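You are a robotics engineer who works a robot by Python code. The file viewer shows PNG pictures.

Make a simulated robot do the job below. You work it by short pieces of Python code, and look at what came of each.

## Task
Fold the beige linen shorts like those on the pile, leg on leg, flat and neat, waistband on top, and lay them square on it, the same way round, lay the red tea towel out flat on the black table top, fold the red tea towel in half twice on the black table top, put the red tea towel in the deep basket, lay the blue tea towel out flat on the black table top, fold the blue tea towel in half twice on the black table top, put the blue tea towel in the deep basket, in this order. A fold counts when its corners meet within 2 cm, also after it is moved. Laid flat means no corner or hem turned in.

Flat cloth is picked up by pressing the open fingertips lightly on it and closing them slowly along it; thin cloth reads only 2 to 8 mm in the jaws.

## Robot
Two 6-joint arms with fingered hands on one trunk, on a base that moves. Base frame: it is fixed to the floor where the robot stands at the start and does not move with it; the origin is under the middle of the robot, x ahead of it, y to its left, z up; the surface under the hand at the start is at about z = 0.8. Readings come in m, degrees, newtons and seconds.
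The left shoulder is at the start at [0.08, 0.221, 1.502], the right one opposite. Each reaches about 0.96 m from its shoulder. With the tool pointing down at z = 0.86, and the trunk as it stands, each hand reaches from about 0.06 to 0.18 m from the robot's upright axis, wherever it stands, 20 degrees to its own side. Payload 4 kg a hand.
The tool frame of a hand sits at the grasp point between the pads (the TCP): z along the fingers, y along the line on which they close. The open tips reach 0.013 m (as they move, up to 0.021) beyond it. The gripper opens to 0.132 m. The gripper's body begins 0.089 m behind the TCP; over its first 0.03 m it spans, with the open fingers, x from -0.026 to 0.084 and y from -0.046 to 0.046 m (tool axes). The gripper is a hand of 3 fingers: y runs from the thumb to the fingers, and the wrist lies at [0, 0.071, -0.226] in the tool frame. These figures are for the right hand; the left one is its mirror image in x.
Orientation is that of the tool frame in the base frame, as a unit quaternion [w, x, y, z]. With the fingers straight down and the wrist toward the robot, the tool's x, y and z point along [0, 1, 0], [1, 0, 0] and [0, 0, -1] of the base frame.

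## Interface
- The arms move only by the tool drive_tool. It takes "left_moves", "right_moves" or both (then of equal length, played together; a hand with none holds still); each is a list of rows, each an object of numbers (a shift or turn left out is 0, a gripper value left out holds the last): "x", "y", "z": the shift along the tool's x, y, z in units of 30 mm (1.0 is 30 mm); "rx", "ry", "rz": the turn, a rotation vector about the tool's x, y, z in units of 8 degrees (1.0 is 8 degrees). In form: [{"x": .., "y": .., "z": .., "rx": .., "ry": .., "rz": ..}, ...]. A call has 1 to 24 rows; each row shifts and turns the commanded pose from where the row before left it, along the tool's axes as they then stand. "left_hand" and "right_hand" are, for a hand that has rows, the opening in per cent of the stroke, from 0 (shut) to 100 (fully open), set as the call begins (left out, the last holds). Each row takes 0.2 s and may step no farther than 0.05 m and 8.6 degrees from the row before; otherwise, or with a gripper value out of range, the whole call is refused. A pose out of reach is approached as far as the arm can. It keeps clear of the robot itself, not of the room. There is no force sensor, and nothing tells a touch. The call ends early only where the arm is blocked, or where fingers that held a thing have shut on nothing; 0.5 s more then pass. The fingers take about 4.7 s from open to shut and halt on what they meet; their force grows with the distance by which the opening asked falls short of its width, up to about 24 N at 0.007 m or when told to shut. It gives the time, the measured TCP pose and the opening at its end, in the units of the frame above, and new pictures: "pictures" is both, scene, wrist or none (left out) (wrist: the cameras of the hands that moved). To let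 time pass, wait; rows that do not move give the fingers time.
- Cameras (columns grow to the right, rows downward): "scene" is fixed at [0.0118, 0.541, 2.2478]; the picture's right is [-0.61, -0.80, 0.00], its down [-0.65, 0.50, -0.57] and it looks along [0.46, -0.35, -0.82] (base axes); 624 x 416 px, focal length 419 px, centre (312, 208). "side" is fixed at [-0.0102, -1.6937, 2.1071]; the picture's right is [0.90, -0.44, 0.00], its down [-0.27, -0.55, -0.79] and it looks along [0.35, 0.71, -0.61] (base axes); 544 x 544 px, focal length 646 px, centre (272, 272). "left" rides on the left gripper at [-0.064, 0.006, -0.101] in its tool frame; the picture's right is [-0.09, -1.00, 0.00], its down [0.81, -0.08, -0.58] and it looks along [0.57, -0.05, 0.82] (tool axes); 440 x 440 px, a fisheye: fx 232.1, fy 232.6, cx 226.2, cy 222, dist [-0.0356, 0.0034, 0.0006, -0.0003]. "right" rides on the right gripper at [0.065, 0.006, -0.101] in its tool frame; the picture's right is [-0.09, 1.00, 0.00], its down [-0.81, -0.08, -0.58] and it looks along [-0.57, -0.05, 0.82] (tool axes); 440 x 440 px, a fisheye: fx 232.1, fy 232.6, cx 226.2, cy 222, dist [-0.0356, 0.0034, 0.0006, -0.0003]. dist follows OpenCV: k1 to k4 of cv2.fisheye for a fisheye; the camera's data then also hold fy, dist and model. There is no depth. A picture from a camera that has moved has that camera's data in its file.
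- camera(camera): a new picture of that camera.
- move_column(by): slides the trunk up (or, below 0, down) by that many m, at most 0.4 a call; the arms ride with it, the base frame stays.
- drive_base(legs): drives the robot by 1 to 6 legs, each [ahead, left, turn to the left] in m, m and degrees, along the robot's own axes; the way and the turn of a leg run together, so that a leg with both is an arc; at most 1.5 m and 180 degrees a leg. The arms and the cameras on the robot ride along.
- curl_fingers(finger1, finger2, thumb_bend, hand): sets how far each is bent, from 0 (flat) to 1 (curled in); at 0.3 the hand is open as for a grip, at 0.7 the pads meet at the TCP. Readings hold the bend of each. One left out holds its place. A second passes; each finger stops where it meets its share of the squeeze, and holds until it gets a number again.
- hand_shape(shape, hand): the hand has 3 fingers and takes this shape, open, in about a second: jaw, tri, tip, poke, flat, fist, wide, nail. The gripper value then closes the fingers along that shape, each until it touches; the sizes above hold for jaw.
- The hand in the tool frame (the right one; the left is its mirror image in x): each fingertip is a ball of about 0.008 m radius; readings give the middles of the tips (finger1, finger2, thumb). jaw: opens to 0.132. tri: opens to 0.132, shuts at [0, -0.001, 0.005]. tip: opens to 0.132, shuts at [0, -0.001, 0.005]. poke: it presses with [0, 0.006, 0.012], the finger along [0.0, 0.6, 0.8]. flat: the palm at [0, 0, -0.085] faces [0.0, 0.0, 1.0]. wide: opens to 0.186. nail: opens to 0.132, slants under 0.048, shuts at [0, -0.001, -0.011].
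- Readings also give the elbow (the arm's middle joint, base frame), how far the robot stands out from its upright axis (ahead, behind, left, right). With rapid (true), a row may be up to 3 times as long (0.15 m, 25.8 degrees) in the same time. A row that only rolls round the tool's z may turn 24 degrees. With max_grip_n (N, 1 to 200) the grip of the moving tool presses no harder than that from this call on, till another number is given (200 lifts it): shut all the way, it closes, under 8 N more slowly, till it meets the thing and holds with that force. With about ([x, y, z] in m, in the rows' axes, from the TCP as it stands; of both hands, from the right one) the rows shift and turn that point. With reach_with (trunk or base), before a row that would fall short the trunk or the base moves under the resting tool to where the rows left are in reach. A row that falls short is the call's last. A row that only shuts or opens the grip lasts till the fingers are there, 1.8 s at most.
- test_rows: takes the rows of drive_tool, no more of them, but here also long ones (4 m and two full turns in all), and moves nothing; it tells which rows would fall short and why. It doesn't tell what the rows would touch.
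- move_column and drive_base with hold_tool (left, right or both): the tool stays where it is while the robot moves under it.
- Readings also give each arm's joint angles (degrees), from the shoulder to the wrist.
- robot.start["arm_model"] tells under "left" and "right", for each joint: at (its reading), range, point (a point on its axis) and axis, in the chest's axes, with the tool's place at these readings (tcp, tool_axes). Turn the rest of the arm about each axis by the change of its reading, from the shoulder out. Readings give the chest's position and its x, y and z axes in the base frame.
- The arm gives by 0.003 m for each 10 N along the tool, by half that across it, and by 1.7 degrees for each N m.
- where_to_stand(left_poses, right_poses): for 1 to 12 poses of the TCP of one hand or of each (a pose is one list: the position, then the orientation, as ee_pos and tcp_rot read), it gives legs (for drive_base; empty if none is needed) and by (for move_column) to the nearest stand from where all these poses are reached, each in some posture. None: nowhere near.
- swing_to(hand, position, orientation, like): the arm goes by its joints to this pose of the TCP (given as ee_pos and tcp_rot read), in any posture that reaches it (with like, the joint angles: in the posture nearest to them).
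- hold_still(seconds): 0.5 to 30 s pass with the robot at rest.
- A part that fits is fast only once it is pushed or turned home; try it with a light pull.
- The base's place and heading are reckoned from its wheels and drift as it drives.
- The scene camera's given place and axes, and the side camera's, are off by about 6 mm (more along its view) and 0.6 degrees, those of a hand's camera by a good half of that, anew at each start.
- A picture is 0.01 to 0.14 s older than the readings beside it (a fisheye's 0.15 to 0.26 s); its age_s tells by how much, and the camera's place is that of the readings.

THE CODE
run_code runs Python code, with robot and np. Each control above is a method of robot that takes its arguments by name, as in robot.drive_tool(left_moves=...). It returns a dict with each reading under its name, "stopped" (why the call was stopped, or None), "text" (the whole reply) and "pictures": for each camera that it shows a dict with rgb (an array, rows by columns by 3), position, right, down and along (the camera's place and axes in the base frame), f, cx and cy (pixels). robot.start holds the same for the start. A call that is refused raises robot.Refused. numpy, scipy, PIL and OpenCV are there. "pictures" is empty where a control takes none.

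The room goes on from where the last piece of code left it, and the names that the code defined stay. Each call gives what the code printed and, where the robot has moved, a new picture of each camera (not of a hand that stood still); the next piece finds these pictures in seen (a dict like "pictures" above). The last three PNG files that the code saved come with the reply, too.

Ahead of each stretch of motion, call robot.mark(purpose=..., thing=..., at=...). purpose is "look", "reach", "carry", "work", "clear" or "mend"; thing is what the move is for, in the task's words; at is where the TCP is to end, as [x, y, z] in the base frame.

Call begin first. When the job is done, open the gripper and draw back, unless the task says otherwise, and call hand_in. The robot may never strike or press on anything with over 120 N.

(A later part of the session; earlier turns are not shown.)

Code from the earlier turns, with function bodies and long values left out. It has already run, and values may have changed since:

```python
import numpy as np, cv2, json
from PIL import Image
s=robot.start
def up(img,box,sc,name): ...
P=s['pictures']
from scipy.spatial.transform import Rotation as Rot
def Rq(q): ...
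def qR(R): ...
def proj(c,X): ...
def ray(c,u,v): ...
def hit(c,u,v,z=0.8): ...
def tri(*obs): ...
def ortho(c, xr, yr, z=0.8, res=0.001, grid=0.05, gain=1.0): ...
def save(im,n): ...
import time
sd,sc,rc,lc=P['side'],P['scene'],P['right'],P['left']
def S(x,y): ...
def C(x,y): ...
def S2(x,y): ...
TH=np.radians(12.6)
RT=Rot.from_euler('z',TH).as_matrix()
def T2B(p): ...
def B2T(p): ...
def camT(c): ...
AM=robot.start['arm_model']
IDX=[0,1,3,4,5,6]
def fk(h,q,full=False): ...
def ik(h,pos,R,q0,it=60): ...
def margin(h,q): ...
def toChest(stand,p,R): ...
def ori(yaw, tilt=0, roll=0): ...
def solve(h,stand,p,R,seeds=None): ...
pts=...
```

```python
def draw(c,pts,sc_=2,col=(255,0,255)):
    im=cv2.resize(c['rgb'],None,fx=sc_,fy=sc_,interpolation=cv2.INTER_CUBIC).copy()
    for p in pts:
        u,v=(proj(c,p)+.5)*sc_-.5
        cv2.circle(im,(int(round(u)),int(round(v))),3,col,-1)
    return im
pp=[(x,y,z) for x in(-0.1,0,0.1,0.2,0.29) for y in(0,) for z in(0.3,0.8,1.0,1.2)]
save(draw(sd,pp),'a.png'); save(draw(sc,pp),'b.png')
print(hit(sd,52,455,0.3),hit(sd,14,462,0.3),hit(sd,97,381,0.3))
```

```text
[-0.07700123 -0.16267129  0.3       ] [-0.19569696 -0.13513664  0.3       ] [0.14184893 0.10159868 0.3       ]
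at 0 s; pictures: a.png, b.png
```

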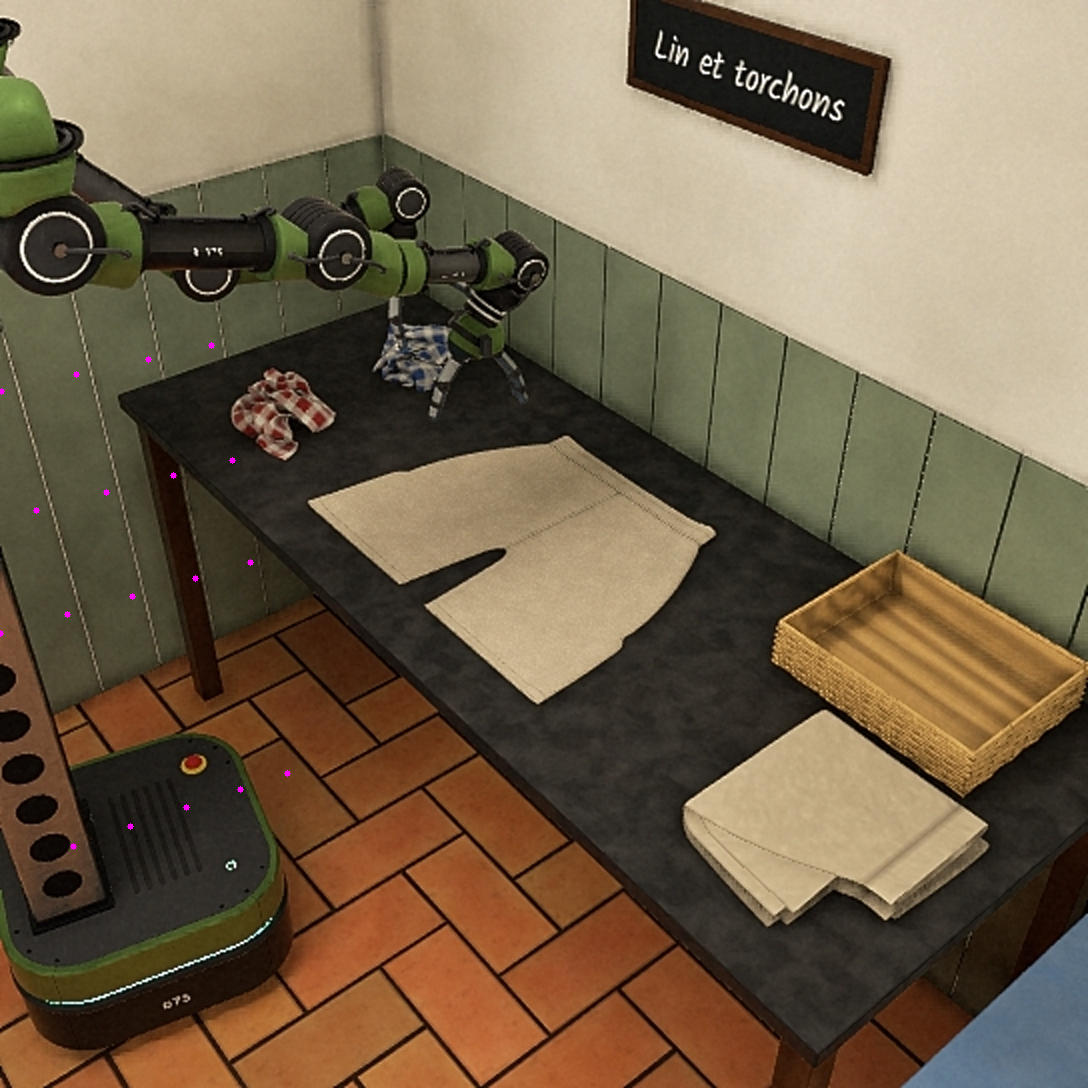

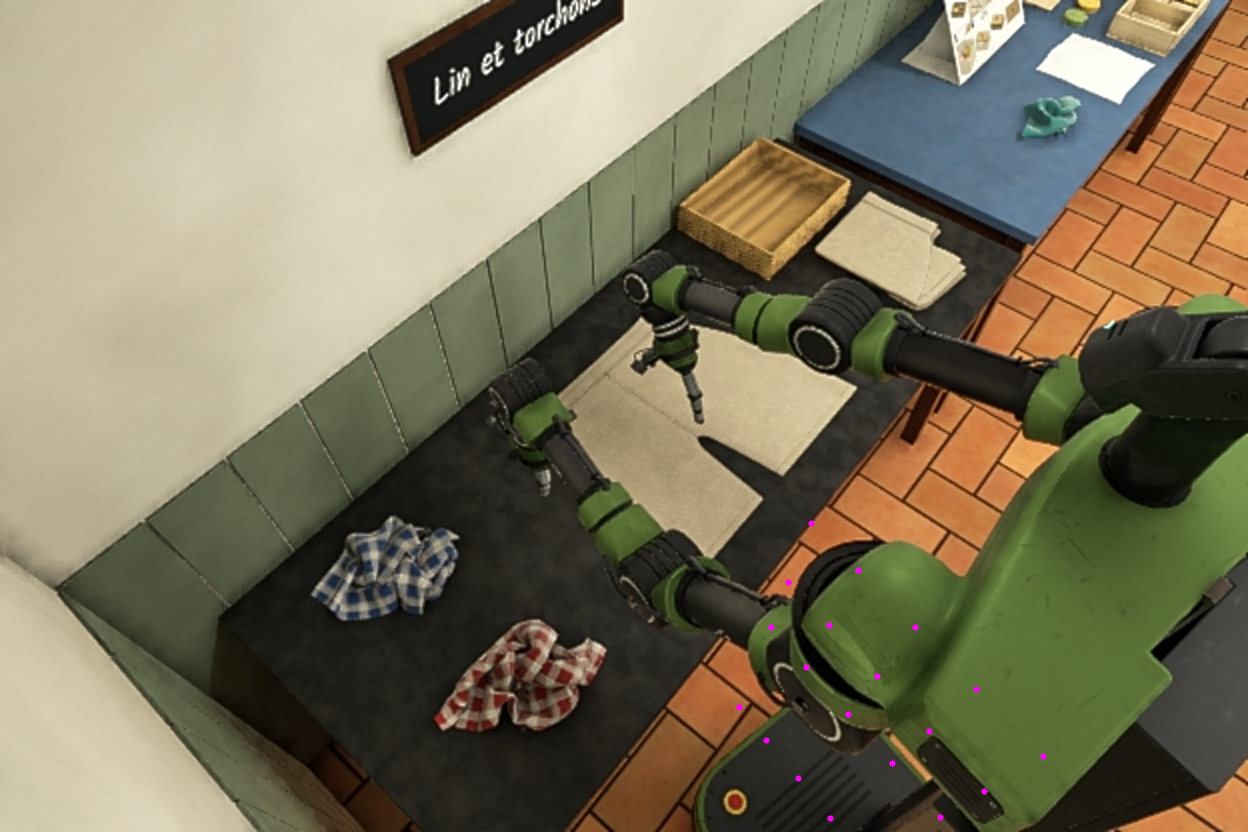

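```python
import math
def rot(ax,a):
    a=math.radians(a); c,s_=math.cos(a),math.sin(a)
    if ax=='x': return np.array([[1,0,0],[0,c,-s_],[0,s_,c]])
    if ax=='y': return np.array([[c,0,s_],[0,1,0],[-s_,0,c]])
    return np.array([[c,-s_,0],[s_,c,0],[0,0,1]])
def ori(yaw,tilt=0,roll=0):
    y=np.array([math.cos(math.radians(yaw)),math.sin(math.radians(yaw)),0]); z=np.array([0,0,-1.]); x=np.array([-y[1],y[0],0])
    return np.c_[x,y,z]@rot('x',-tilt)@rot('y',roll)
WR=np.array([0,0.0706,-0.2262]); L1=0.3769; L2=0.3441
A7=np.array([0,-math.sin(math.radians(39.65)),math.cos(math.radians(39.65))])
def aik(h,stand,p,R):
    # returns list of (q6, pts) pts = shoulder, elbow, wrist, knuckle, tcp in table frame
    Rs=rot('z',stand[2]); sg=1 if h=='left' else -1
    sh=np.array([stand[0],stand[1],stand[3]])+Rs@np.array([0.082,0.221*sg,0])
    W=p+R@WR; d=Rs.T@(W-sh); az=math.degrees(math.atan2(d[1],d[0])); r=math.hypot(d[0],d[1]); D=math.hypot(r,d[2])
    over=D-(L1+L2-1e-4)
    Dc=min(D,L1+L2-1e-4); Dc=max(Dc,0.05)
    al=math.degrees(math.acos(max(-1,min(1,(L1*L1+Dc*Dc-L2*L2)/(2*L1*Dc))))); bend=180-math.degrees(math.acos((L1*L1+L2*L2-Dc*Dc)/(2*L1*L2)))
    a1=math.degrees(math.atan2(r,-d[2]))-al
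    j2=a1-6.25; j4=bend+12.15-max(over,0)*500
    Ra=Rs@rot('z',az); el=sh+Ra@np.array([math.sin(math.radians(a1)),0,-math.cos(math.radians(a1))])*L1
    Rf=Ra@rot('y',90-(j2+bend+12.15))   # x along forearm axis
    a7=R@A7; Rh=np.c_[a7,R[:,0],np.cross(a7,R[:,0])]
    M=Rf.T@Rh
    b=math.degrees(math.acos(max(-1,min(1,M[0,0]))))
    a=math.degrees(math.atan2(M[1,0],-M[2,0])); c=math.degrees(math.atan2(M[0,1],M[0,2]))
    q=np.array([az*sg,j2,j4,-a*sg,-b,-c*sg])
    return q,np.array([sh,el,W,W+a7*0.12,p])
LIM=np.array([[-107,107],[-66,124],[14,147],[-164,164],[-115,115],[-172,172]])
def marg(q): return float(min((q-LIM[:,0]).min(),(LIM[:,1]-q).min()))
st0=(0,0,-12.6+0.1,1.502)
for h in('left','right'):
    print(aik(h,st0,B2T(s[h+'_ee_pos']),RT.T@Rq(s[h+'_tcp_rot']))[0].round(1),s[h+'_joint angles'])
    for yaw in(-120,90):
        pp=np.array([0.6,0.1,0.81]);print(aik(h,(0,0,0,1.4),pp,ori(yaw,10,10))[0].round(1),[q[IDX].round(1) for q in solve(h,(0,0,0,1.4),pp,ori(yaw,10,10))])
```

```text
[-1.000e-01  3.710e+01  6.630e+01  0.000e+00 -1.144e+02  0.000e+00] [0.0, 37.1, 0.0, 67.5, -0.1, -115.8, 0.0]
[-15.3  15.8  78.5 -27.  -79.1 -98.8] [array([-15.5,  16.2,  78.2, -27.4, -79.3, -98.6])]
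[ -9.2  30.4  56.1  30.8 -90.  102.6] [array([ -9.3,  30.7,  55.8,  31.2, -90.1, 102.8])]
[ -12.4   63.7   12.4    8.9 -116.7   13.7] [-12.5, 66.4, 0.0, 9.5, 8.8, -114.9, 13.4]
[-33.8  30.3  56.3   6.8 -56.3 147.2] [array([-33.7,  30.4,  56.4,   7.2, -56.4, 147. ])]
[-32.3  54.3  -0.6 -20.4 -92.  -58.5] []
at 0 s; pictures: none, as the robot has not moved
```

```python
def segd(p1,q1,p2,q2):
    d1=q1-p1; d2=q2-p2; r=p1-p2; a=d1@d1; e=d2@d2; f=d2@r; c=d1@r; b=d1@d2; den=a*e-b*b
    s_=min(1,max(0,(b*f-c*e)/den)) if den>1e-12 else 0
    t=(b*s_+f)/e
    if t<0: t=0; s_=min(1,max(0,-c/a))
    elif t>1: t=1; s_=min(1,max(0,(b-c)/a))
    v=p1+d1*s_-p2-d2*t
    return math.sqrt(v@v)
RAD=[0.07,0.06,0.05,0.035]
def clear(A,B):
    return min(segd(A[i],A[i+1],B[j],B[j+1])-RAD[i]-RAD[j] for i in range(4) for j in range(4))
def score(stand,seq,verbose=False):
    m=1e9; prev={}
    for L,Rr in seq:
        pts={}; qs={}
        for h,po in(('left',L),('right',Rr)):
            if po is None: continue
            q,pt=aik(h,stand,*po); pts[h]=pt; qs[h]=q
            m=min(m,marg(q),(q[2]-18),abs(q[4])-5,(pt[1][2]-0.89)*400,(1.055-0.06-pt[2][0])*600)
            if h in prev: m=min(m,150-np.abs(q-prev[h]).max())
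            prev[h]=q
        c=clear(pts['left'],pts['right']) if len(pts)==2 else 1
        m=min(m,c*400)
        if verbose: print({h:qs[h].round(0).tolist() for h in qs},'clr %.3f'%c)
    return m
from scipy.optimize import minimize
def best_stand(seq,starts=None,umax=0.24,hmax=50,n=8,seed=0):
    rng=np.random.default_rng(seed); best=None
    vm=np.mean([po[0][1] for pr in seq for po in pr if po is not None])
    def f(x):
        pen=max(0,x[0]-umax)*500+max(0,abs(x[2]*100)-hmax)+max(0,x[3]-1.58)*500+max(0,1.15-x[3])*500
        return -score((x[0],x[1],x[2]*100,x[3]),seq)+pen
    c=[np.array([rng.uniform(-0.1,umax),vm+rng.uniform(-.4,.4),rng.uniform(-hmax,hmax)/100,rng.uniform(1.2,1.5)]) for i in range(150)]
    c.sort(key=f)
    for x0 in c[:max(1,n//4)]:
        r=minimize(f,x0,method='Nelder-Mead',options=dict(maxfev=300,initial_simplex=np.vstack([x0,x0+np.eye(4)*0.05])))
        if best is None or r.fun<best.fun: best=r
    x=best.x; return (round(x[0],3),round(x[1],3),round(x[2]*100,1),round(x[3],3)),round(-best.fun,1)
def foldseq(farhand,yf,yn,dirn,tl=35):
    seq=[]
    for t in(0,0.5,1):
        out={}
        for nm,u,hw,yaw in(('far',0.912,0.182,yf),('near',0.458,0.303,yn)):
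            v=-0.295-dirn*hw*(1-2*t); z=0.815+(0.13 if t==0.5 else 0)
            # lean toward the travel direction
            tilt=tl*t*(1 if yaw*dirn<0 else -1)
            out[nm]=(np.array([u,v,z]),ori(yaw,tilt))
        seq.append((out['far'],out['near']) if farhand=='left' else (out['near'],out['far']))
    return seq
t0=time.time()
for dirn in(-1,1):
  for fh in('left','right'):
    for yf in(90,-90):
        for yn in(90,-90):
            print(dirn,fh,yf,yn,best_stand(foldseq(fh,yf,yn,dirn),n=4))
print(time.time()-t0)
```

```text
-1 left 90 90 ((np.float64(0.24), np.float64(-0.222), np.float64(-50.0), np.float64(1.441)), np.float64(-6.7))
-1 left 90 -90 ((np.float64(0.176), np.float64(-0.399), np.float64(-27.6), np.float64(1.352)), np.float64(-1.0))
-1 left -90 90 ((np.float64(0.24), np.float64(-0.304), np.float64(-50.0), np.float64(1.373)), np.float64(-20.0))
-1 left -90 -90 ((np.float64(0.239), np.float64(-0.383), np.float64(-50.0), np.float64(1.392)), np.float64(-3.1))
-1 right 90 90 ((np.float64(0.24), np.float64(-0.355), np.float64(42.4), np.float64(1.408)), np.float64(-5.8))
-1 right 90 -90 ((np.float64(0.188), np.float64(-0.464), np.float64(50.0), np.float64(1.28)), np.float64(-17.8))
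-1 right -90 90 ((np.float64(0.217), np.float64(-0.434), np.float64(49.8), np.float64(1.467)), np.float64(6.0))
-1 right -90 -90 ((np.float64(0.24), np.float64(-0.536), np.float64(50.0), np.float64(1.412)), np.float64(-6.3))
1 left 90 90 ((np.float64(0.178), np.float64(-0.063), np.float64(-50.0), np.float64(1.343)), np.float64(-8.3))
1 left 90 -90 ((np.float64(0.236), np.float64(-0.139), np.float64(-50.0), np.float64(1.475)), np.float64(5.6))
1 left -90 90 ((np.float64(0.201), np.float64(-0.137), np.float64(-50.0), np.float64(1.314)), np.float64(-15.5))
1 left -90 -90 ((np.float64(0.24), np.float64(-0.228), np.float64(-47.1), np.float64(1.423)), np.float64(-3.8))
1 right 90 90 ((np.float64(0.24), np.float64(-0.204), np.float64(50.0), np.float64(1.394)), np.float64(-3.2))
1 right 90 -90 ((np.float64(0.24), np.float64(-0.286), np.float64(50.0), np.float64(1.373)), np.float64(-20.0))
1 right -90 90 ((np.float64(0.24), np.float64(-0.289), np.float64(50.2), np.float64(1.499)), np.float64(0.2))
1 right -90 -90 ((np.float64(0.24), np.float64(-0.368), np.float64(50.0), np.float64(1.441)), np.float64(-6.6))
5.653015851974487
at 0 s; pictures: none, as the robot has not moved
```

```python
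def foldseq2(farhand,yf0,yf1,yn0,yn1,dirn,tl=30):
    seq=[]
    for t in(0,0.25,0.5,0.75,1):
        out={}
        for nm,u,hw,y0,y1 in(('far',0.912,0.182,yf0,yf1),('near',0.458,0.303,yn0,yn1)):
            v=-0.295-dirn*hw*(1-2*t); z=0.815+0.65*hw*math.sin(math.pi*t); yaw=y0+(y1-y0)*t
            tilt=tl*t*(1 if y0*dirn<0 else -1)
            out[nm]=(np.array([u,v,z]),ori(yaw,tilt))
        seq.append((out['far'],out['near']) if farhand=='left' else (out['near'],out['far']))
    return seq
def opt(fh,yf,yn,dirn,dy=25,hmax=50,umax=0.23):
    s0,_=best_stand(foldseq(fh,yf,yn,dirn),n=4,hmax=hmax,umax=umax)
    def f(x):
        pen=max(0,x[0]-umax)*500+max(0,abs(x[2]*100)-hmax)+max(0,x[3]-1.58)*500+np.maximum(0,np.abs(x[4:]*100)-dy).sum()+0.02*np.abs(x[4:]*100).sum()
        return -score((x[0],x[1],x[2]*100,x[3]),foldseq2(fh,yf+x[4]*100,yf+x[5]*100,yn+x[6]*100,yn+x[7]*100,dirn))+pen
    x=np.array([s0[0],s0[1],s0[2]/100,s0[3],0,0,0,0])
    for k in range(3):
        r=minimize(f,x,method='Nelder-Mead',options=dict(maxfev=600,initial_simplex=np.vstack([x,x+np.eye(8)*0.08*(-1)**k]))); x=r.x
    return (x*np.array([1,1,100,1,100,100,100,100])+np.array([0,0,0,0,yf,yf,yn,yn])).round(2).tolist(),round(-r.fun,1)
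for fh,yf,yn in(('left',90,-90),('left',-90,-90),('left',90,90),('right',-90,90),('right',90,90),('right',-90,-90)):
    print(fh,opt(fh,yf,yn,-1))
```

```text
left ([0.23, -0.27, -47.25, 1.49, 73.45, 65.0, -109.62, -103.79], np.float64(4.8))
left ([0.23, -0.32, -49.9, 1.44, -65.27, -115.0, -113.54, -109.44], np.float64(-1.0))
left ([0.23, -0.22, -49.84, 1.47, 65.95, 67.47, 115.0, 110.67], np.float64(-7.8))
right ([0.23, -0.45, 49.93, 1.47, -89.93, -74.6, 103.69, 73.85], np.float64(-2.1))
right ([0.23, -0.31, 49.44, 1.42, 89.99, 105.78, 89.9, 65.0], np.float64(-10.1))
right ([0.22, -0.51, 50.0, 1.42, -98.3, -90.0, -115.0, -114.49], np.float64(-2.0))
at 0 s; pictures: none, as the robot has not moved
```

```python
def foldseq3(farhand,yf,yn,dirn,D,tl=30,rollf=0):
    seq=[]
    for t in(0,0.5,1):
        out={}
        for nm,u,hw,yaw in(('far',0.912,0.182,yf),('near',0.458,0.303,yn)):
            v=-0.295-dirn*hw*(1-2*t)-dirn*D*t; z=0.815+0.65*hw*math.sin(math.pi*t)
            tilt=tl*t*(1 if yaw*dirn<0 else -1)
            out[nm]=(np.array([u,v,z]),ori(yaw,tilt))
        seq.append((out['far'],out['near']) if farhand=='left' else (out['near'],out['far']))
    return seq
for D in(0.2,0.3):
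  for fh in('left','right'):
    for yf in(90,-90):
        for yn in(90,-90):
            b=best_stand(foldseq3(fh,yf,yn,-1,D),n=8,hmax=50,umax=0.23)
            print(D,fh,yf,yn,np.array(b[0]).tolist(),b[1])
```

```text
0.2 left 90 90 [0.23, -0.126, -50.0, 1.526] -4.6
0.2 left 90 -90 [0.23, -0.225, -37.0, 1.513] 13.4
0.2 left -90 90 [0.23, -0.19, -50.0, 1.457] -17.4
0.2 left -90 -90 [0.23, -0.21, -50.0, 1.428] -1.3
0.2 right 90 90 [0.23, -0.265, 49.8, 1.497] 8.2
0.2 right 90 -90 [0.114, -0.383, 50.0, 1.25] -14.7
0.2 right -90 90 [0.23, -0.232, 40.8, 1.496] 11.1
0.2 right -90 -90 [0.23, -0.434, 50.2, 1.487] 0.0
0.3 left 90 90 [0.225, -0.088, -50.0, 1.55] -1.4
0.3 left 90 -90 [0.23, -0.168, -29.9, 1.495] 18.4
0.3 left -90 90 [0.23, -0.136, -50.0, 1.478] -14.4
0.3 left -90 -90 [0.225, -0.157, -50.0, 1.452] 1.1
0.3 right 90 90 [0.23, -0.219, 49.2, 1.519] 11.5
0.3 right 90 -90 [0.197, -0.348, 50.0, 1.415] -7.8
0.3 right -90 90 [0.23, -0.179, 39.4, 1.5] 12.1
0.3 right -90 -90 [0.23, -0.581, 50.5, 1.319] 6.3
at 0 s; pictures: none, as the robot has not moved
```

```python
def foldseq3(farhand,yf,yn,dirn,D,tl=30):
    seq=[]
    for t in(0,0.5,1):
        out={}
        for nm,u,h0,h1,yaw in(('far',0.905,0.165,0.148,yf),('near',0.465,0.285,0.268,yn)):
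            v=-0.295-dirn*(h0*(1-t)-h1*t)-dirn*D*t; z=0.815+0.7*h1*math.sin(math.pi*t)
            tilt=tl*t*(1 if yaw*dirn<0 else -1)
            out[nm]=(np.array([u,v,z]),ori(yaw,tilt))
        seq.append((out['far'],out['near']) if farhand=='left' else (out['near'],out['far']))
    return seq
for D in(0,0.15,0.25):
  for fh,yf,yn in(('left',90,-90),('right',-90,90),('right',90,90)):
            sq=foldseq3(fh,yf,yn,-1,D); b=best_stand(sq,n=16,hmax=50,umax=0.23)
            print(D,fh,yf,yn,np.array(b[0]).tolist(),b[1]); score(b[0],sq,True)
```

```text
0 left 90 -90 [0.21, -0.282, -50.0, 1.498] 6.1
{'left': [67.0, 21.0, 54.0, 38.0, -89.0, 68.0], 'right': [-98.0, 37.0, 26.0, 42.0, -40.0, 111.0]} clr 0.060
{'left': [41.0, 15.0, 83.0, 24.0, -93.0, 101.0], 'right': [-61.0, 0.0, 109.0, 53.0, -92.0, 112.0]} clr 0.015
{'left': [18.0, 38.0, 25.0, 10.0, -59.0, 117.0], 'right': [-16.0, 18.0, 47.0, 55.0, -109.0, 52.0]} clr 0.299
0 right -90 90 [0.23, -0.371, 38.4, 1.49] 9.1
{'left': [-4.0, -1.0, 84.0, 33.0, -106.0, 59.0], 'right': [7.0, 38.0, 27.0, 44.0, -51.0, 97.0]} clr 0.302
{'left': [-61.0, -4.0, 121.0, 24.0, -106.0, 122.0], 'right': [29.0, 15.0, 78.0, 54.0, -84.0, 98.0]} clr 0.055
{'left': [-95.0, 38.0, 27.0, 6.0, -57.0, 144.0], 'right': [53.0, 28.0, 32.0, 65.0, -92.0, 57.0]} clr 0.093
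0 right 90 90 [0.23, -0.36, 50.0, 1.451] 2.2
{'left': [-18.0, 5.0, 85.0, 35.0, -109.0, 64.0], 'right': [10.0, 45.0, 20.0, -29.0, -93.0, -44.0]} clr 0.277
{'left': [-69.0, 4.0, 119.0, 25.0, -113.0, 121.0], 'right': [30.0, 16.0, 89.0, -25.0, -112.0, -78.0]} clr 0.005
{'left': [-103.0, 38.0, 35.0, 6.0, -65.0, 140.0], 'right': [57.0, 12.0, 77.0, -10.0, -87.0, -97.0]} clr 0.047
0.15 left 90 -90 [0.23, -0.193, -50.0, 1.542] 13.9
{'left': [57.0, 17.0, 52.0, 40.0, -78.0, 71.0], 'right': [-92.0, 21.0, 46.0, 41.0, -46.0, 108.0]} clr 0.076
{'left': [39.0, 12.0, 79.0, 24.0, -86.0, 100.0], 'right': [-60.0, -4.0, 106.0, 54.0, -89.0, 105.0]} clr 0.035
{'left': [23.0, 30.0, 32.0, 10.0, -58.0, 112.0], 'right': [-22.0, 14.0, 44.0, 57.0, -101.0, 49.0]} clr 0.298
0.15 right -90 90 [0.23, -0.251, 36.2, 1.495] 12.7
{'left': [-20.0, -10.0, 93.0, 38.0, -94.0, 73.0], 'right': [16.0, 24.0, 49.0, 41.0, -64.0, 95.0]} clr 0.277
{'left': [-67.0, -2.0, 119.0, 22.0, -102.0, 128.0], 'right': [31.0, 15.0, 77.0, 54.0, -87.0, 94.0]} clr 0.032
{'left': [-92.0, 29.0, 42.0, 6.0, -64.0, 143.0], 'right': [46.0, 28.0, 31.0, 67.0, -88.0, 57.0]} clr 0.093
0.15 right 90 90 [0.23, -0.298, 50.0, 1.495] 8.1
{'left': [-26.0, 1.0, 81.0, 36.0, -99.0, 67.0], 'right': [15.0, 38.0, 26.0, -31.0, -89.0, -47.0]} clr 0.263
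{'left': [-67.0, 1.0, 115.0, 25.0, -107.0, 116.0], 'right': [29.0, 16.0, 82.0, -24.0, -106.0, -74.0]} clr 0.020
{'left': [-97.0, 24.0, 51.0, 7.0, -68.0, 134.0], 'right': [46.0, 13.0, 68.0, -10.0, -81.0, -84.0]} clr 0.040
0.25 left 90 -90 [0.23, -0.149, -43.9, 1.54] 18.0
{'left': [42.0, 18.0, 51.0, 42.0, -73.0, 77.0], 'right': [-85.0, 13.0, 59.0, 39.0, -50.0, 111.0]} clr 0.077
{'left': [31.0, 14.0, 76.0, 24.0, -85.0, 102.0], 'right': [-57.0, -7.0, 109.0, 53.0, -87.0, 108.0]} clr 0.045
{'left': [21.0, 28.0, 36.0, 10.0, -61.0, 108.0], 'right': [-24.0, 4.0, 58.0, 62.0, -97.0, 56.0]} clr 0.296
0.25 right -90 90 [0.23, -0.208, 38.6, 1.505] 13.5
{'left': [-30.0, -9.0, 91.0, 39.0, -88.0, 78.0], 'right': [23.0, 21.0, 53.0, 42.0, -68.0, 91.0]} clr 0.252
{'left': [-67.0, -2.0, 117.0, 22.0, -101.0, 125.0], 'right': [34.0, 14.0, 76.0, 55.0, -86.0, 93.0]} clr 0.034
{'left': [-90.0, 20.0, 55.0, 7.0, -68.0, 139.0], 'right': [43.0, 26.0, 31.0, 70.0, -83.0, 58.0]} clr 0.092
0.25 right 90 90 [0.23, -0.248, 48.1, 1.515] 11.5
{'left': [-32.0, -2.0, 81.0, 38.0, -92.0, 71.0], 'right': [17.0, 34.0, 30.0, -33.0, -87.0, -50.0]} clr 0.249
{'left': [-66.0, -1.0, 114.0, 24.0, -103.0, 116.0], 'right': [26.0, 17.0, 77.0, -23.0, -102.0, -72.0]} clr 0.029
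{'left': [-91.0, 18.0, 57.0, 8.0, -68.0, 131.0], 'right': [37.0, 16.0, 60.0, -10.0, -78.0, -77.0]} clr 0.051
at 0 s; pictures: none, as the robot has not moved
```

```python
J4MIN=32
def score(stand,seq,verbose=False):
    m=1e9; prev={}
    for L,Rr in seq:
        pts={}; qs={}
        for h,po in(('left',L),('right',Rr)):
            if po is None: continue
            q,pt=aik(h,stand,*po); pts[h]=pt; qs[h]=q
            m=min(m,marg(q),(q[2]-J4MIN),abs(q[4])-5,(pt[1][2]-0.89)*400,(1.055-0.06-pt[2][0])*600)
            if h in prev: m=min(m,150-np.abs(q-prev[h]).max())
            prev[h]=q
        c=clear(pts['left'],pts['right']) if len(pts)==2 else 1
        m=min(m,c*400)
        if verbose: print({h:qs[h].round(0).tolist() for h in qs},'clr %.3f'%c)
    return m
for D in(0.25,0.3,0.36):
  for hm in(25,35):
            sq=foldseq3('left',90,-90,-1,D); b=best_stand(sq,n=16,hmax=hm,umax=0.23)
            print(D,np.array(b[0]).tolist(),b[1]); score(b[0],sq,True)
r=robot.where_to_stand(left_poses=[[*T2B([0.905,-0.13,0.815]),*qR(RT@ori(90))]],right_poses=[[*T2B([0.465,-0.01,0.815]),*qR(RT@ori(-90))]])
print(r)
```

```text
0.25 [0.229, -0.212, -25.3, 1.478] 10.6
{'left': [24.0, 22.0, 56.0, 40.0, -80.0, 83.0], 'right': [-80.0, 11.0, 72.0, 28.0, -52.0, 134.0]} clr 0.027
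{'left': [14.0, 21.0, 77.0, 24.0, -92.0, 104.0], 'right': [-57.0, -10.0, 123.0, 45.0, -80.0, 127.0]} clr 0.027
{'left': [4.0, 31.0, 43.0, 10.0, -70.0, 108.0], 'right': [-16.0, -15.0, 89.0, 68.0, -92.0, 72.0]} clr 0.254
0.25 [0.23, -0.178, -35.0, 1.498] 14.0
{'left': [33.0, 18.0, 58.0, 41.0, -79.0, 83.0], 'right': [-83.0, 10.0, 69.0, 32.0, -53.0, 124.0]} clr 0.035
{'left': [22.0, 17.0, 79.0, 24.0, -91.0, 104.0], 'right': [-57.0, -9.0, 118.0, 50.0, -85.0, 119.0]} clr 0.035
{'left': [12.0, 27.0, 46.0, 10.0, -69.0, 110.0], 'right': [-20.0, -7.0, 78.0, 66.0, -97.0, 67.0]} clr 0.263
0.3 [0.23, -0.176, -25.0, 1.477] 13.6
{'left': [19.0, 23.0, 55.0, 41.0, -77.0, 86.0], 'right': [-77.0, 6.0, 79.0, 28.0, -55.0, 132.0]} clr 0.034
{'left': [12.0, 22.0, 76.0, 24.0, -92.0, 105.0], 'right': [-55.0, -12.0, 125.0, 46.0, -81.0, 126.0]} clr 0.034
{'left': [5.0, 29.0, 46.0, 10.0, -72.0, 107.0], 'right': [-19.0, -16.0, 90.0, 69.0, -90.0, 73.0]} clr 0.244
0.3 [0.23, -0.125, -35.0, 1.489] 16.5
{'left': [27.0, 19.0, 59.0, 41.0, -76.0, 88.0], 'right': [-78.0, 4.0, 79.0, 33.0, -58.0, 121.0]} clr 0.041
{'left': [19.0, 18.0, 79.0, 24.0, -90.0, 107.0], 'right': [-52.0, -10.0, 121.0, 51.0, -89.0, 117.0]} clr 0.051
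{'left': [12.0, 26.0, 49.0, 9.0, -71.0, 110.0], 'right': [-19.0, -8.0, 80.0, 66.0, -98.0, 68.0]} clr 0.257
0.36 [0.23, -0.113, -25.0, 1.461] 18.3
{'left': [13.0, 24.0, 56.0, 40.0, -75.0, 93.0], 'right': [-71.0, -2.0, 91.0, 30.0, -61.0, 128.0]} clr 0.046
{'left': [9.0, 23.0, 76.0, 24.0, -92.0, 109.0], 'right': [-49.0, -13.0, 129.0, 48.0, -87.0, 125.0]} clr 0.052
{'left': [5.0, 28.0, 50.0, 9.0, -75.0, 108.0], 'right': [-18.0, -17.0, 93.0, 69.0, -91.0, 75.0]} clr 0.231
0.36 [0.23, -0.092, -34.7, 1.485] 21.0
{'left': [23.0, 20.0, 58.0, 41.0, -73.0, 92.0], 'right': [-74.0, 0.0, 84.0, 34.0, -61.0, 119.0]} clr 0.052
{'left': [19.0, 19.0, 80.0, 24.0, -91.0, 108.0], 'right': [-51.0, -10.0, 122.0, 51.0, -90.0, 117.0]} clr 0.053
{'left': [14.0, 24.0, 53.0, 9.0, -74.0, 108.0], 'right': [-24.0, -9.0, 82.0, 67.0, -94.0, 70.0]} clr 0.237
{'stopped': None, 'text': 'legs: [[0.3, -0.075, 0.0]]\nby: -0.2', 'legs': [[0.3, -0.075, 0.0]], 'by': -0.2, 'pictures': {}}
at 0 s; pictures: scene, side
```

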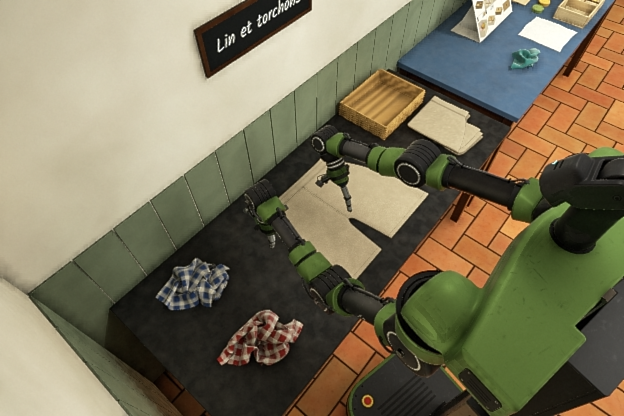

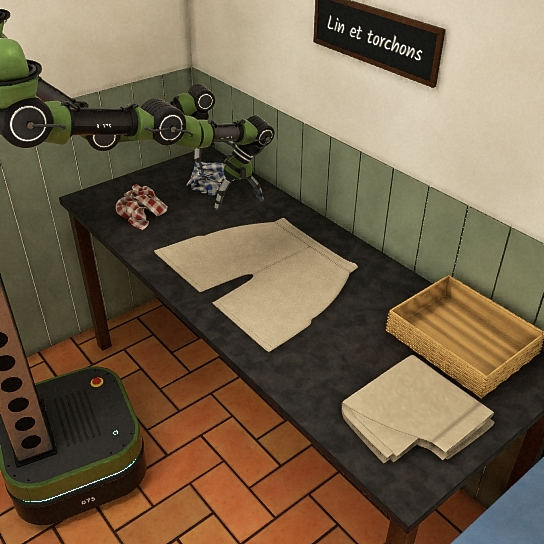

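```python
from scipy.interpolate import PchipInterpolator
from scipy.spatial.transform import Slerp
LAST=dict(robot.start); CMD={}; PICS={}; FLOG=[]
def upd(r):
    global LAST
    LAST.update({k:v for k,v in r.items() if k!='pictures'})
    for k,v in r.get('pictures',{}).items(): PICS[k]=v
    for h in('left','right'):
        if h+'_fingertips' in r: FLOG.append((h,r[h+'_grip_width'],r[h+'_bend'],r[h+'_fingertips']))
    if r.get('stopped'): print('STOPPED:',r['stopped'])
    return r
def cur(h): return B2T(LAST[h+'_ee_pos']),RT.T@Rq(LAST[h+'_tcp_rot'])
def sync():
    for h in('left','right'): CMD[h]=cur(h)
def stand():
    x,y,hd=LAST['robot x, y, heading']; p=B2T([x,y,0]); return (p[0],p[1],hd-12.6,LAST['chest position'][2])
def desc(R):
    y=R[:,1]; z=R[:,2]; x=R[:,0]
    yaw=math.degrees(math.atan2(-x[0],x[1]))
    M=ori(yaw).T@R; e=Rot.from_matrix(M).as_euler('XYZ',degrees=True)
    return (round(yaw,1),round(-e[0],1),round(e[1],1))
def show():
    print('t',LAST['time_s'],'stand',np.round(stand(),3).tolist())
    for h in('left','right'):
        p,R=cur(h); print(h,p.round(4).tolist(),desc(R),'cmd-meas',((CMD[h][0]-p)*1000).round(1).tolist(),'w',LAST[h+'_grip_width'],'bend',LAST[h+'_bend'],'q',LAST[h+'_joint angles'])
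def sample(ways,v=0.04,w=7.5,ease=True,nmin=1):
    # ways: {hand:[(p,R),...]} without the start; equal lengths
    K=len(next(iter(ways.values()))); ts=np.linspace(0,K,60*K+1); P_={}; R_={}; F={}
    ds=np.zeros(len(ts)-1)
    for h,wl in ways.items():
        wl=[CMD[h]]+list(wl); ps=np.array([np.asarray(a[0],float) for a in wl])
        fp=PchipInterpolator(np.arange(K+1),ps,axis=0); fr=Slerp(np.arange(K+1),Rot.from_matrix(np.array([a[1] for a in wl])))
        F[h]=(fp,fr); p=fp(ts); r=fr(ts)
        ds=np.maximum(ds,np.maximum(np.linalg.norm(np.diff(p,axis=0),axis=1)/v,np.degrees((r[:-1].inv()*r[1:]).magnitude())/w))
    S_=np.r_[0,np.cumsum(ds+1e-9)]; tot=S_[-1]
    n=max(nmin,int(math.ceil(tot+(1.5 if ease and tot>1.5 else 0))))
    wt=np.ones(n)
    if ease and n>=4: wt[0]=0.5; wt[-1]=0.35; wt[-2]=0.75
    fr_=np.cumsum(wt)/wt.sum(); tt=np.clip(np.interp(fr_*tot,S_,ts),0,K); tt[-1]=K
    return {h:[(F[h][0](t),F[h][1](t).as_matrix()) for t in tt] for h in ways}
def torows(h,poses):
    p0,R0=CMD[h]; rows=[]
    for p,R in poses:
        d=R0.T@(p-p0)/0.03; rv=np.degrees(Rot.from_matrix(R0.T@R).as_rotvec())/8
        rows.append(dict(x=float(d[0]),y=float(d[1]),z=float(d[2]),rx=float(rv[0]),ry=float(rv[1]),rz=float(rv[2]))); p0,R0=p,R
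    return rows
def check(ps,st=None,every=0):
    st=st or stand(); n=len(next(iter(ps.values()))); worst=(1e9,); wc=(1e9,); prev={}; jump=0; j4=1e9
    for i in range(n):
        pts={}; qs={}
        for h in('left','right'):
            po=ps[h][i] if h in ps else CMD[h]
            q,pt=aik(h,st,*po); pts[h]=pt; qs[h]=q
            if h in ps:
                if marg(q)<worst[0]: worst=(round(marg(q),1),h,i,q.round(0).tolist())
                if h in prev: jump=max(jump,np.abs(q-prev[h]).max())
                prev[h]=q; j4=min(j4,q[2])
        c=clear(pts['left'],pts['right'])
        if c<wc[0]: wc=(round(c,3),i)
        if every and (i%every==0 or i==n-1): print(i,{h:qs[h].round(0).tolist() for h in ps},round(c,3))
    print('rows',n,'margin',worst,'clear',wc,'jump',round(jump),'minj4',round(j4))
    return worst[0],wc[0],jump
def test(ps):
    n=len(next(iter(ps.values()))); k=max(1,math.ceil(n/24)); idx=list(range(n-1,-1,-k))[::-1]
    r=robot.test_rows(**{h+'_moves':torows(h,[ps[h][i] for i in idx]) for h in ps}); print(r['text'])
def play(ps,lh=None,rh=None,pics='none',**kw):
    n=len(next(iter(ps.values()))); k=math.ceil(n/24); bounds=[round(i*n/k) for i in range(k+1)]
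    for a,b in zip(bounds[:-1],bounds[1:]):
        args={h+'_moves':torows(h,ps[h][a:b]) for h in ps}
        if a==0:
            if lh is not None: args['left_hand']=lh
            if rh is not None: args['right_hand']=rh
        if b==n and pics!='none': args['pictures']=pics
        r=upd(robot.drive_tool(**args,**kw))
        for h in ps: CMD[h]=ps[h][b-1]
        if r.get('stopped'):
            print(r['text']); sync(); return False
    return True
def W(L=None,R=None,**kw):
    d={}
    if L is not None: d['left']=L
    if R is not None: d['right']=R
    return sample(d,**kw)
def mark(purpose,thing,at): robot.mark(purpose=purpose,thing=thing,at=[round(float(a),3) for a in T2B(at)])
def rel(pose,s_from,s_to):
    # the pose that rides to `pose` when the base goes from s_to to s_from
    Ra=rot('z',s_from[2]); Rb=rot('z',s_to[2]); p,R=pose
    q=Ra.T@(np.asarray(p,float)-np.array([s_from[0],s_from[1],0]))
    return Rb@q+np.array([s_to[0],s_to[1],0]),Rb@Ra.T@R
def leg(tgt,st=None):
    st=st or stand(); d=rot('z',st[2]).T@np.array([tgt[0]-st[0],tgt[1]-st[1],0]); a=tgt[2]-st[2]; ar=math.radians(a)
    if abs(ar)>1e-4: d=rot('z',-a/2)@d*(ar/2)/math.sin(ar/2)
    return [round(float(d[0]),4),round(float(d[1]),4),round(float(a),2)]
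def base(*tg,**kw):
    st=stand(); legs=[]
    for t in tg: legs.append(leg(t,st)); st=t
    r=upd(robot.drive_base(legs=legs,**kw)); sync(); print('legs',legs,'->',np.round(stand(),3).tolist()); return r
def A(*a): return np.array(a,float)
sync(); show()
S0=(0.23,-0.178,-35,1.498)
Lr=rel((A(0.895,-0.125,0.95),ori(90)),S0,stand()); Rr=rel((A(0.47,-0.22,0.95),ori(-90)),S0,stand())
print(Lr[0],desc(Lr[1]),Rr[0],desc(Rr[1]))
Lm=((CMD['left'][0]+Lr[0])/2,ori(50,15)); Rm=((CMD['right'][0]+Rr[0])/2+A(0,0,0),ori(-45,18))
ps=W([Lm,Lr],[Rm,Rr]); check(ps,every=2); test(ps); print(leg(S0))
```

```text
t 0.0 stand [-0.003, -0.001, -12.5, 1.502]
left [0.7588, 0.0569, 1.0407] (-12.6, np.float64(28.7), np.float64(0.0)) cmd-meas [0.0, 0.0, 0.0] w 0.1318 bend [0.3, 0.3, 0.3] q [0.0, 37.1, 0.0, 67.5, -0.1, -115.8, 0.0]
right [0.647, -0.2189, 1.039] (-12.6, np.float64(-0.2), np.float64(0.0)) cmd-meas [0.0, 0.0, 0.0] w 0.1318 bend [0.3, 0.3, 0.3] q [-12.5, 66.4, 0.0, 9.5, 8.8, -114.9, 13.4]
[0.59092881 0.30210907 0.95      ] (112.5, np.float64(0.0), np.float64(0.0)) [0.23463494 0.05170005 0.95      ] (-67.5, np.float64(0.0), np.float64(0.0))
0 {'left': [1.0, 37.0, 66.0, 1.0, -115.0, 3.0], 'right': [-13.0, 56.0, 30.0, 11.0, -123.0, 18.0]} 0.18
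2 {'left': [3.0, 35.0, 69.0, 6.0, -117.0, 17.0], 'right': [-16.0, 39.0, 61.0, 18.0, -131.0, 34.0]} 0.178
4 {'left': [5.0, 32.0, 71.0, 11.0, -118.0, 31.0], 'right': [-20.0, 28.0, 78.0, 22.0, -130.0, 48.0]} 0.176
6 {'left': [8.0, 30.0, 73.0, 16.0, -118.0, 44.0], 'right': [-25.0, 19.0, 91.0, 24.0, -126.0, 61.0]} 0.165
8 {'left': [11.0, 29.0, 74.0, 21.0, -117.0, 57.0], 'right': [-32.0, 11.0, 100.0, 23.0, -120.0, 73.0]} 0.148
10 {'left': [15.0, 25.0, 77.0, 26.0, -114.0, 67.0], 'right': [-36.0, 6.0, 105.0, 27.0, -115.0, 84.0]} 0.13
12 {'left': [20.0, 22.0, 81.0, 31.0, -110.0, 77.0], 'right': [-41.0, 1.0, 108.0, 31.0, -110.0, 93.0]} 0.116
14 {'left': [25.0, 19.0, 84.0, 35.0, -105.0, 86.0], 'right': [-46.0, -3.0, 111.0, 34.0, -103.0, 102.0]} 0.101
16 {'left': [31.0, 15.0, 86.0, 39.0, -100.0, 94.0], 'right': [-52.0, -7.0, 113.0, 36.0, -94.0, 111.0]} 0.085
18 {'left': [34.0, 14.0, 87.0, 40.0, -97.0, 98.0], 'right': [-56.0, -9.0, 114.0, 37.0, -88.0, 115.0]} 0.077
rows 19 margin (-15.8, 'right', 3, [-18.0, 33.0, 71.0, 20.0, -131.0, 41.0]) clear (0.077, 18) jump 19 minj4 30
left hand would fall short: row 1, 2, 3, 4, 6 (row 1: joint 5 at its end (1 is at the shoulder); short by 0.006 m and 2.0 degrees; another posture of the arm reaches the last pose; with reach_with the robot looks for a place from which the rows are in reach)
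right hand would fall short: row 1, 2, 3, 4, 5, 6, 7, 8, 9, 10, 11, 12, 13, 14, 15, 16, 17, 18, 19 (row 1: joint 3 at its end (1 is at the shoulder); short by 0.011 m and 2.0 degrees; another posture of the arm reaches the last pose; with reach_with the robot looks for a place from which the rows are in reach)
left fingertips at the last pose, as now bent (base frame): [[0.477, 0.491, 0.946], [0.457, 0.477, 0.946], [0.553, 0.362, 0.947]]
right fingertips at the last pose, as now bent (base frame): [[0.266, 0.047, 0.946], [0.246, 0.033, 0.946], [0.17, 0.162, 0.947]]
[0.2864, -0.0682, -22.5]
at 0 s; pictures: scene, side
```

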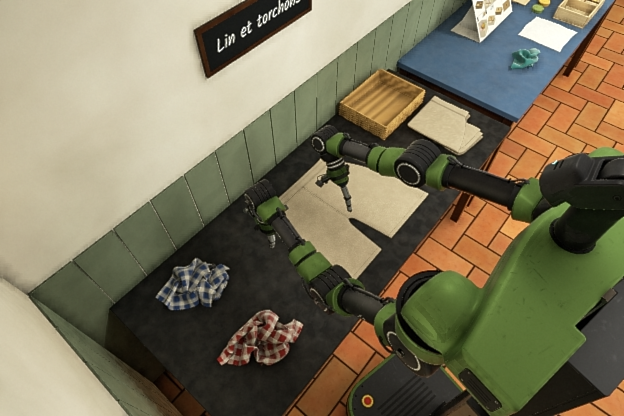

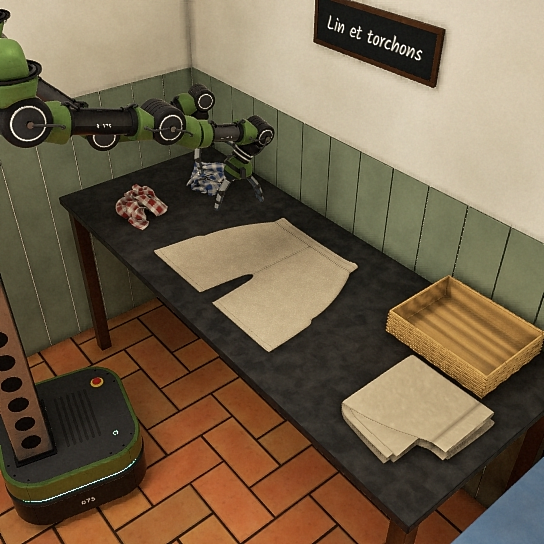

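```python
def afk(h,st,q):
    sg=1 if h=='left' else -1
    Rs=rot('z',st[2]); sh=np.array([st[0],st[1],st[3]])+Rs@np.array([0.082,0.221*sg,0])
    Ra=Rs@rot('z',q[0]*sg); a1=math.radians(q[1]+6.25); a2=a1+math.radians(q[2]-12.15)
    Wp=sh+Ra@(L1*np.array([math.sin(a1),0,-math.cos(a1)])+L2*np.array([math.sin(a2),0,-math.cos(a2)]))
    Rh=Ra@rot('y',90-(q[1]+q[2]))@rot('x',-q[3]*sg)@rot('y',-q[4])@rot('x',-q[5]*sg)
    B=np.c_[A7,[1,0,0],np.cross(A7,[1,0,0])]
    R=Rh@B.T
    return Wp-R@WR,R
def jway(h,tgt,n=6,st=None,start=None):
    st=st or stand(); start=start or CMD[h]
    q0=aik(h,st,*start)[0]; q1=aik(h,st,*tgt)[0]
    return [afk(h,st,q0+(q1-q0)*t) for t in np.linspace(0,1,n+1)[1:-1]]+[tgt]
def desc(R):
    x=R[:,0]; yaw=math.degrees(math.atan2(-x[0],x[1]))
    e=Rot.from_matrix(ori(yaw).T@R).as_euler('XYZ',degrees=True)
    return (round(yaw,1),round(float(-e[0]),1),round(float(e[1]),1))
print(afk('left',stand(),aik('left',stand(),*Lr)[0])[0],Lr[0])
wl=jway('left',Lr); wr=jway('right',Rr)
print([w[0].round(2).tolist() for w in wl]); print([w[0].round(2).tolist() for w in wr])
ps=W(wl,wr); check(ps,every=3); test(ps)
```

```text
[0.59092881 0.30210907 0.95      ] [0.59092881 0.30210907 0.95      ]
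[[0.76, 0.12, 1.02], [0.74, 0.18, 1.0], [0.71, 0.23, 0.99], [0.67, 0.27, 0.97], [0.63, 0.29, 0.96], [0.59, 0.3, 0.95]]
[[0.62, -0.15, 0.97], [0.59, -0.08, 0.94], [0.53, -0.02, 0.91], [0.44, 0.02, 0.91], [0.34, 0.04, 0.92], [0.23, 0.05, 0.95]]
0 {'left': [1.0, 37.0, 66.0, 1.0, -114.0, 3.0], 'right': [-14.0, 63.0, 12.0, 10.0, -115.0, 17.0]} 0.179
3 {'left': [7.0, 33.0, 69.0, 8.0, -111.0, 20.0], 'right': [-21.0, 48.0, 33.0, 15.0, -111.0, 35.0]} 0.158
6 {'left': [13.0, 29.0, 73.0, 15.0, -108.0, 37.0], 'right': [-29.0, 37.0, 49.0, 20.0, -106.0, 52.0]} 0.143
9 {'left': [19.0, 25.0, 77.0, 22.0, -105.0, 53.0], 'right': [-36.0, 24.0, 67.0, 24.0, -101.0, 69.0]} 0.142
12 {'left': [24.0, 21.0, 81.0, 29.0, -102.0, 70.0], 'right': [-44.0, 12.0, 84.0, 29.0, -97.0, 86.0]} 0.122
15 {'left': [30.0, 17.0, 84.0, 36.0, -99.0, 86.0], 'right': [-51.0, -1.0, 101.0, 34.0, -92.0, 103.0]} 0.086
18 {'left': [34.0, 14.0, 87.0, 40.0, -97.0, 98.0], 'right': [-56.0, -9.0, 114.0, 37.0, -88.0, 115.0]} 0.077
rows 19 margin (-1.8, 'right', 0, [-14.0, 63.0, 12.0, 10.0, -115.0, 17.0]) clear (0.077, 18) jump 8 minj4 12
right hand would fall short: row 2, 3, 4, 5, 6, 7, 8, 9, 10, 11, 12, 13, 14, 15, 16, 17, 18, 19 (row 2: joint 3 at its end (1 is at the shoulder); short by 0.012 m and 1.0 degrees; another posture of the arm reaches the last pose; with reach_with the robot looks for a place from which the rows are in reach)
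left fingertips at the last pose, as now bent (base frame): [[0.477, 0.491, 0.946], [0.457, 0.477, 0.946], [0.552, 0.362, 0.947]]
right fingertips at the last pose, as now bent (base frame): [[0.266, 0.047, 0.946], [0.246, 0.033, 0.946], [0.17, 0.162, 0.947]]
at 0 s; pictures: scene, side
```

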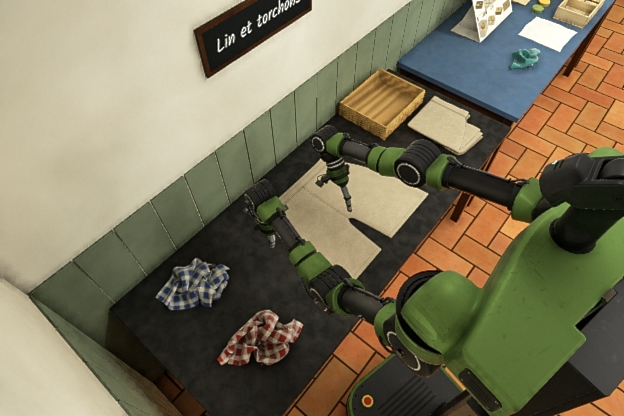

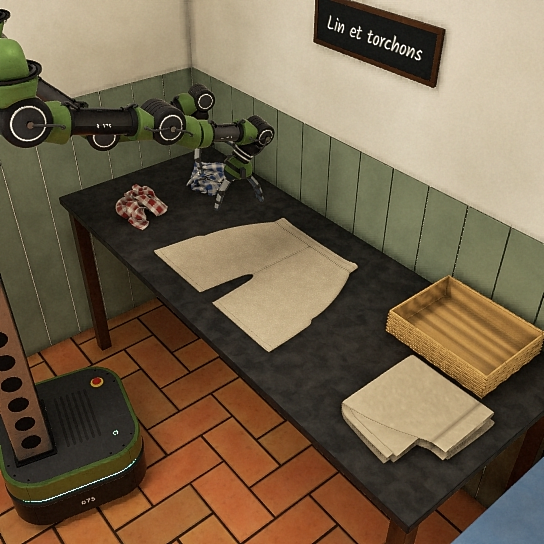

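```python
def swing(h,pose,st=None):
    q=aik(h,st or stand(),*pose)[0]; like=[float(a) for a in (q[0],q[1],0,q[2],q[3],q[4],q[5])]
    r=upd(robot.swing_to(hand=h,position=[float(a) for a in T2B(pose[0])],orientation=[float(a) for a in qR(RT@pose[1])],like=like)); sync(); return r
mark('reach','beige linen shorts',Lr[0])
play(W(wl),lh=33)
mark('reach','beige linen shorts',Rr[0])
swing('right',Rr); show(); print(FLOG[-2:])
```

```text
t 9.3 stand [-0.003, -0.001, -12.5, 1.502]
left [0.589, 0.3023, 0.9508] (112.2, -0.0, 0.3) cmd-meas [0.0, 0.0, 0.0] w 0.0434 bend [0.57, 0.57, 0.57] q [33.9, 13.4, 0.0, 88.1, 40.5, -98.3, 98.3]
right [0.2352, 0.0515, 0.95] (-67.6, 0.1, 0.1) cmd-meas [0.0, 0.0, 0.0] w 0.1318 bend [0.3, 0.3, 0.3] q [-56.2, -9.3, 0.0, 114.0, 36.6, -88.2, 115.5]
[('left', 0.0434, [0.57, 0.57, 0.57], [[-0.0122, 0.0293, 0.0052], [0.0121, 0.0305, 0.0048], [-0.0007, -0.0306, 0.0038]]), ('right', 0.1318, [0.3, 0.3, 0.3], [[0.0125, 0.0733, 0.0054], [-0.0118, 0.0741, 0.0046], [-0.0002, -0.0756, 0.0036]])]
at 9 s; pictures: scene, right, left, side
```

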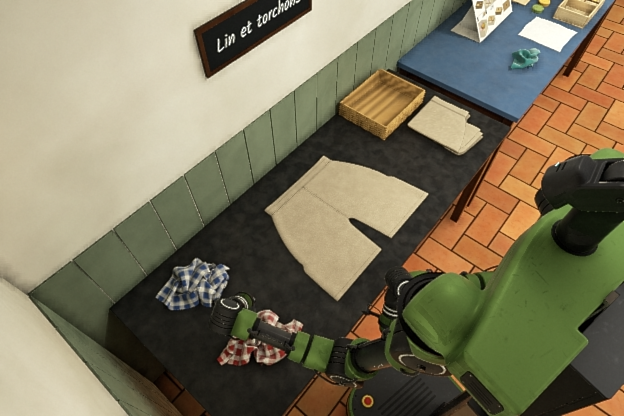

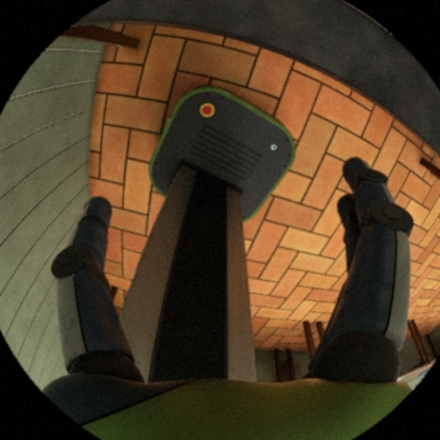

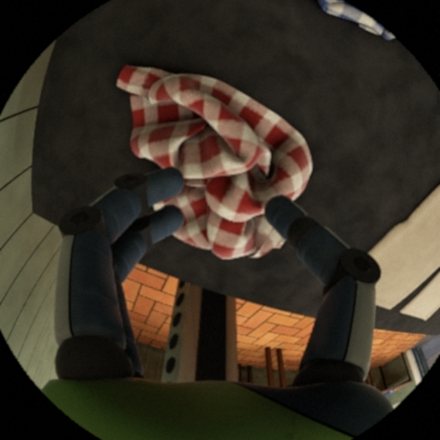

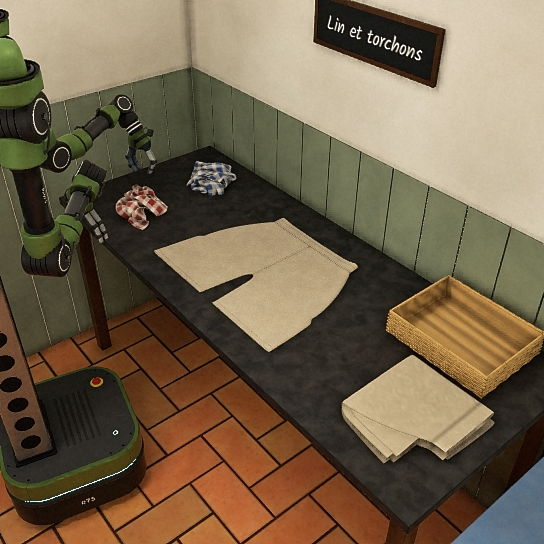

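```python
REF=dict(seen)
mark('reach','beige linen shorts',(0.895,-0.125,0.95))
r=base(S0); show()
```

```text
legs [[0.2864, -0.0682, -22.5]] -> [0.234, -0.182, -35.7, 1.502]
t 12.0 stand [0.234, -0.182, -35.7, 1.502]
left [0.8973, -0.1398, 0.951] (88.9, 0.1, 0.3) cmd-meas [0.0, 0.0, 0.0] w 0.0434 bend [0.57, 0.57, 0.57] q [33.8, 13.6, 0.0, 88.0, 40.5, -98.3, 98.4]
right [0.4724, -0.2297, 0.9497] (-90.9, 0.1, -0.0) cmd-meas [0.0, 0.0, 0.0] w 0.1318 bend [0.3, 0.3, 0.3] q [-56.2, -9.3, 0.0, 114.0, 36.6, -88.2, 115.5]
at 12 s; pictures: scene, right, left, side
```

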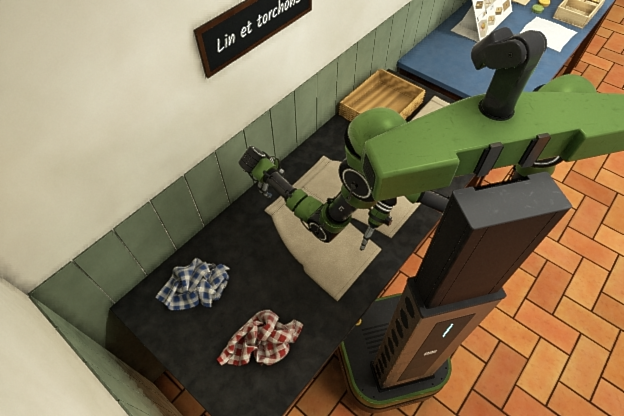

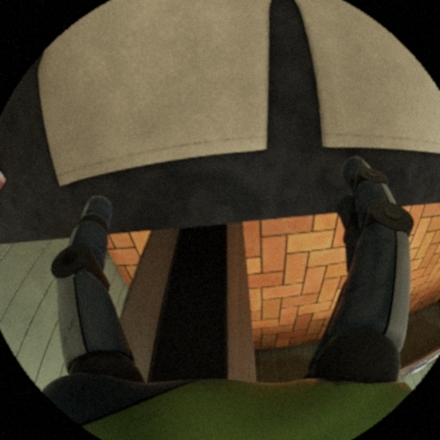

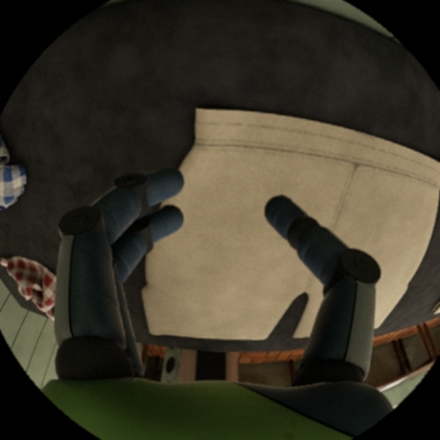

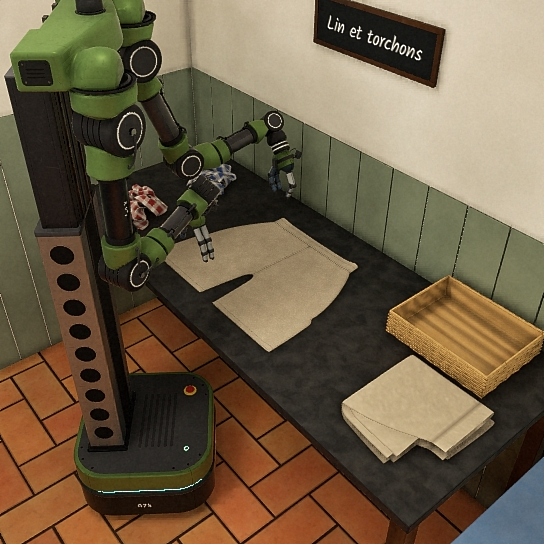

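```python
V1=dict(seen)
def O(name,xr,yr,z=0.8,res=0.0005,grid=0.05,gain=1.0,src=None): return ortho(camT((src or seen)[name]),xr,yr,z=z,res=res,grid=grid,gain=gain)
save(O('left',(0.75,1.1),(-0.55,0.05),z=0.802,gain=1.3),'a.png')
save(O('right',(0.3,0.68),(-0.55,0.1),z=0.802,gain=1.3),'b.png')
```

```text
at 12 s; pictures: a.png, b.png
```

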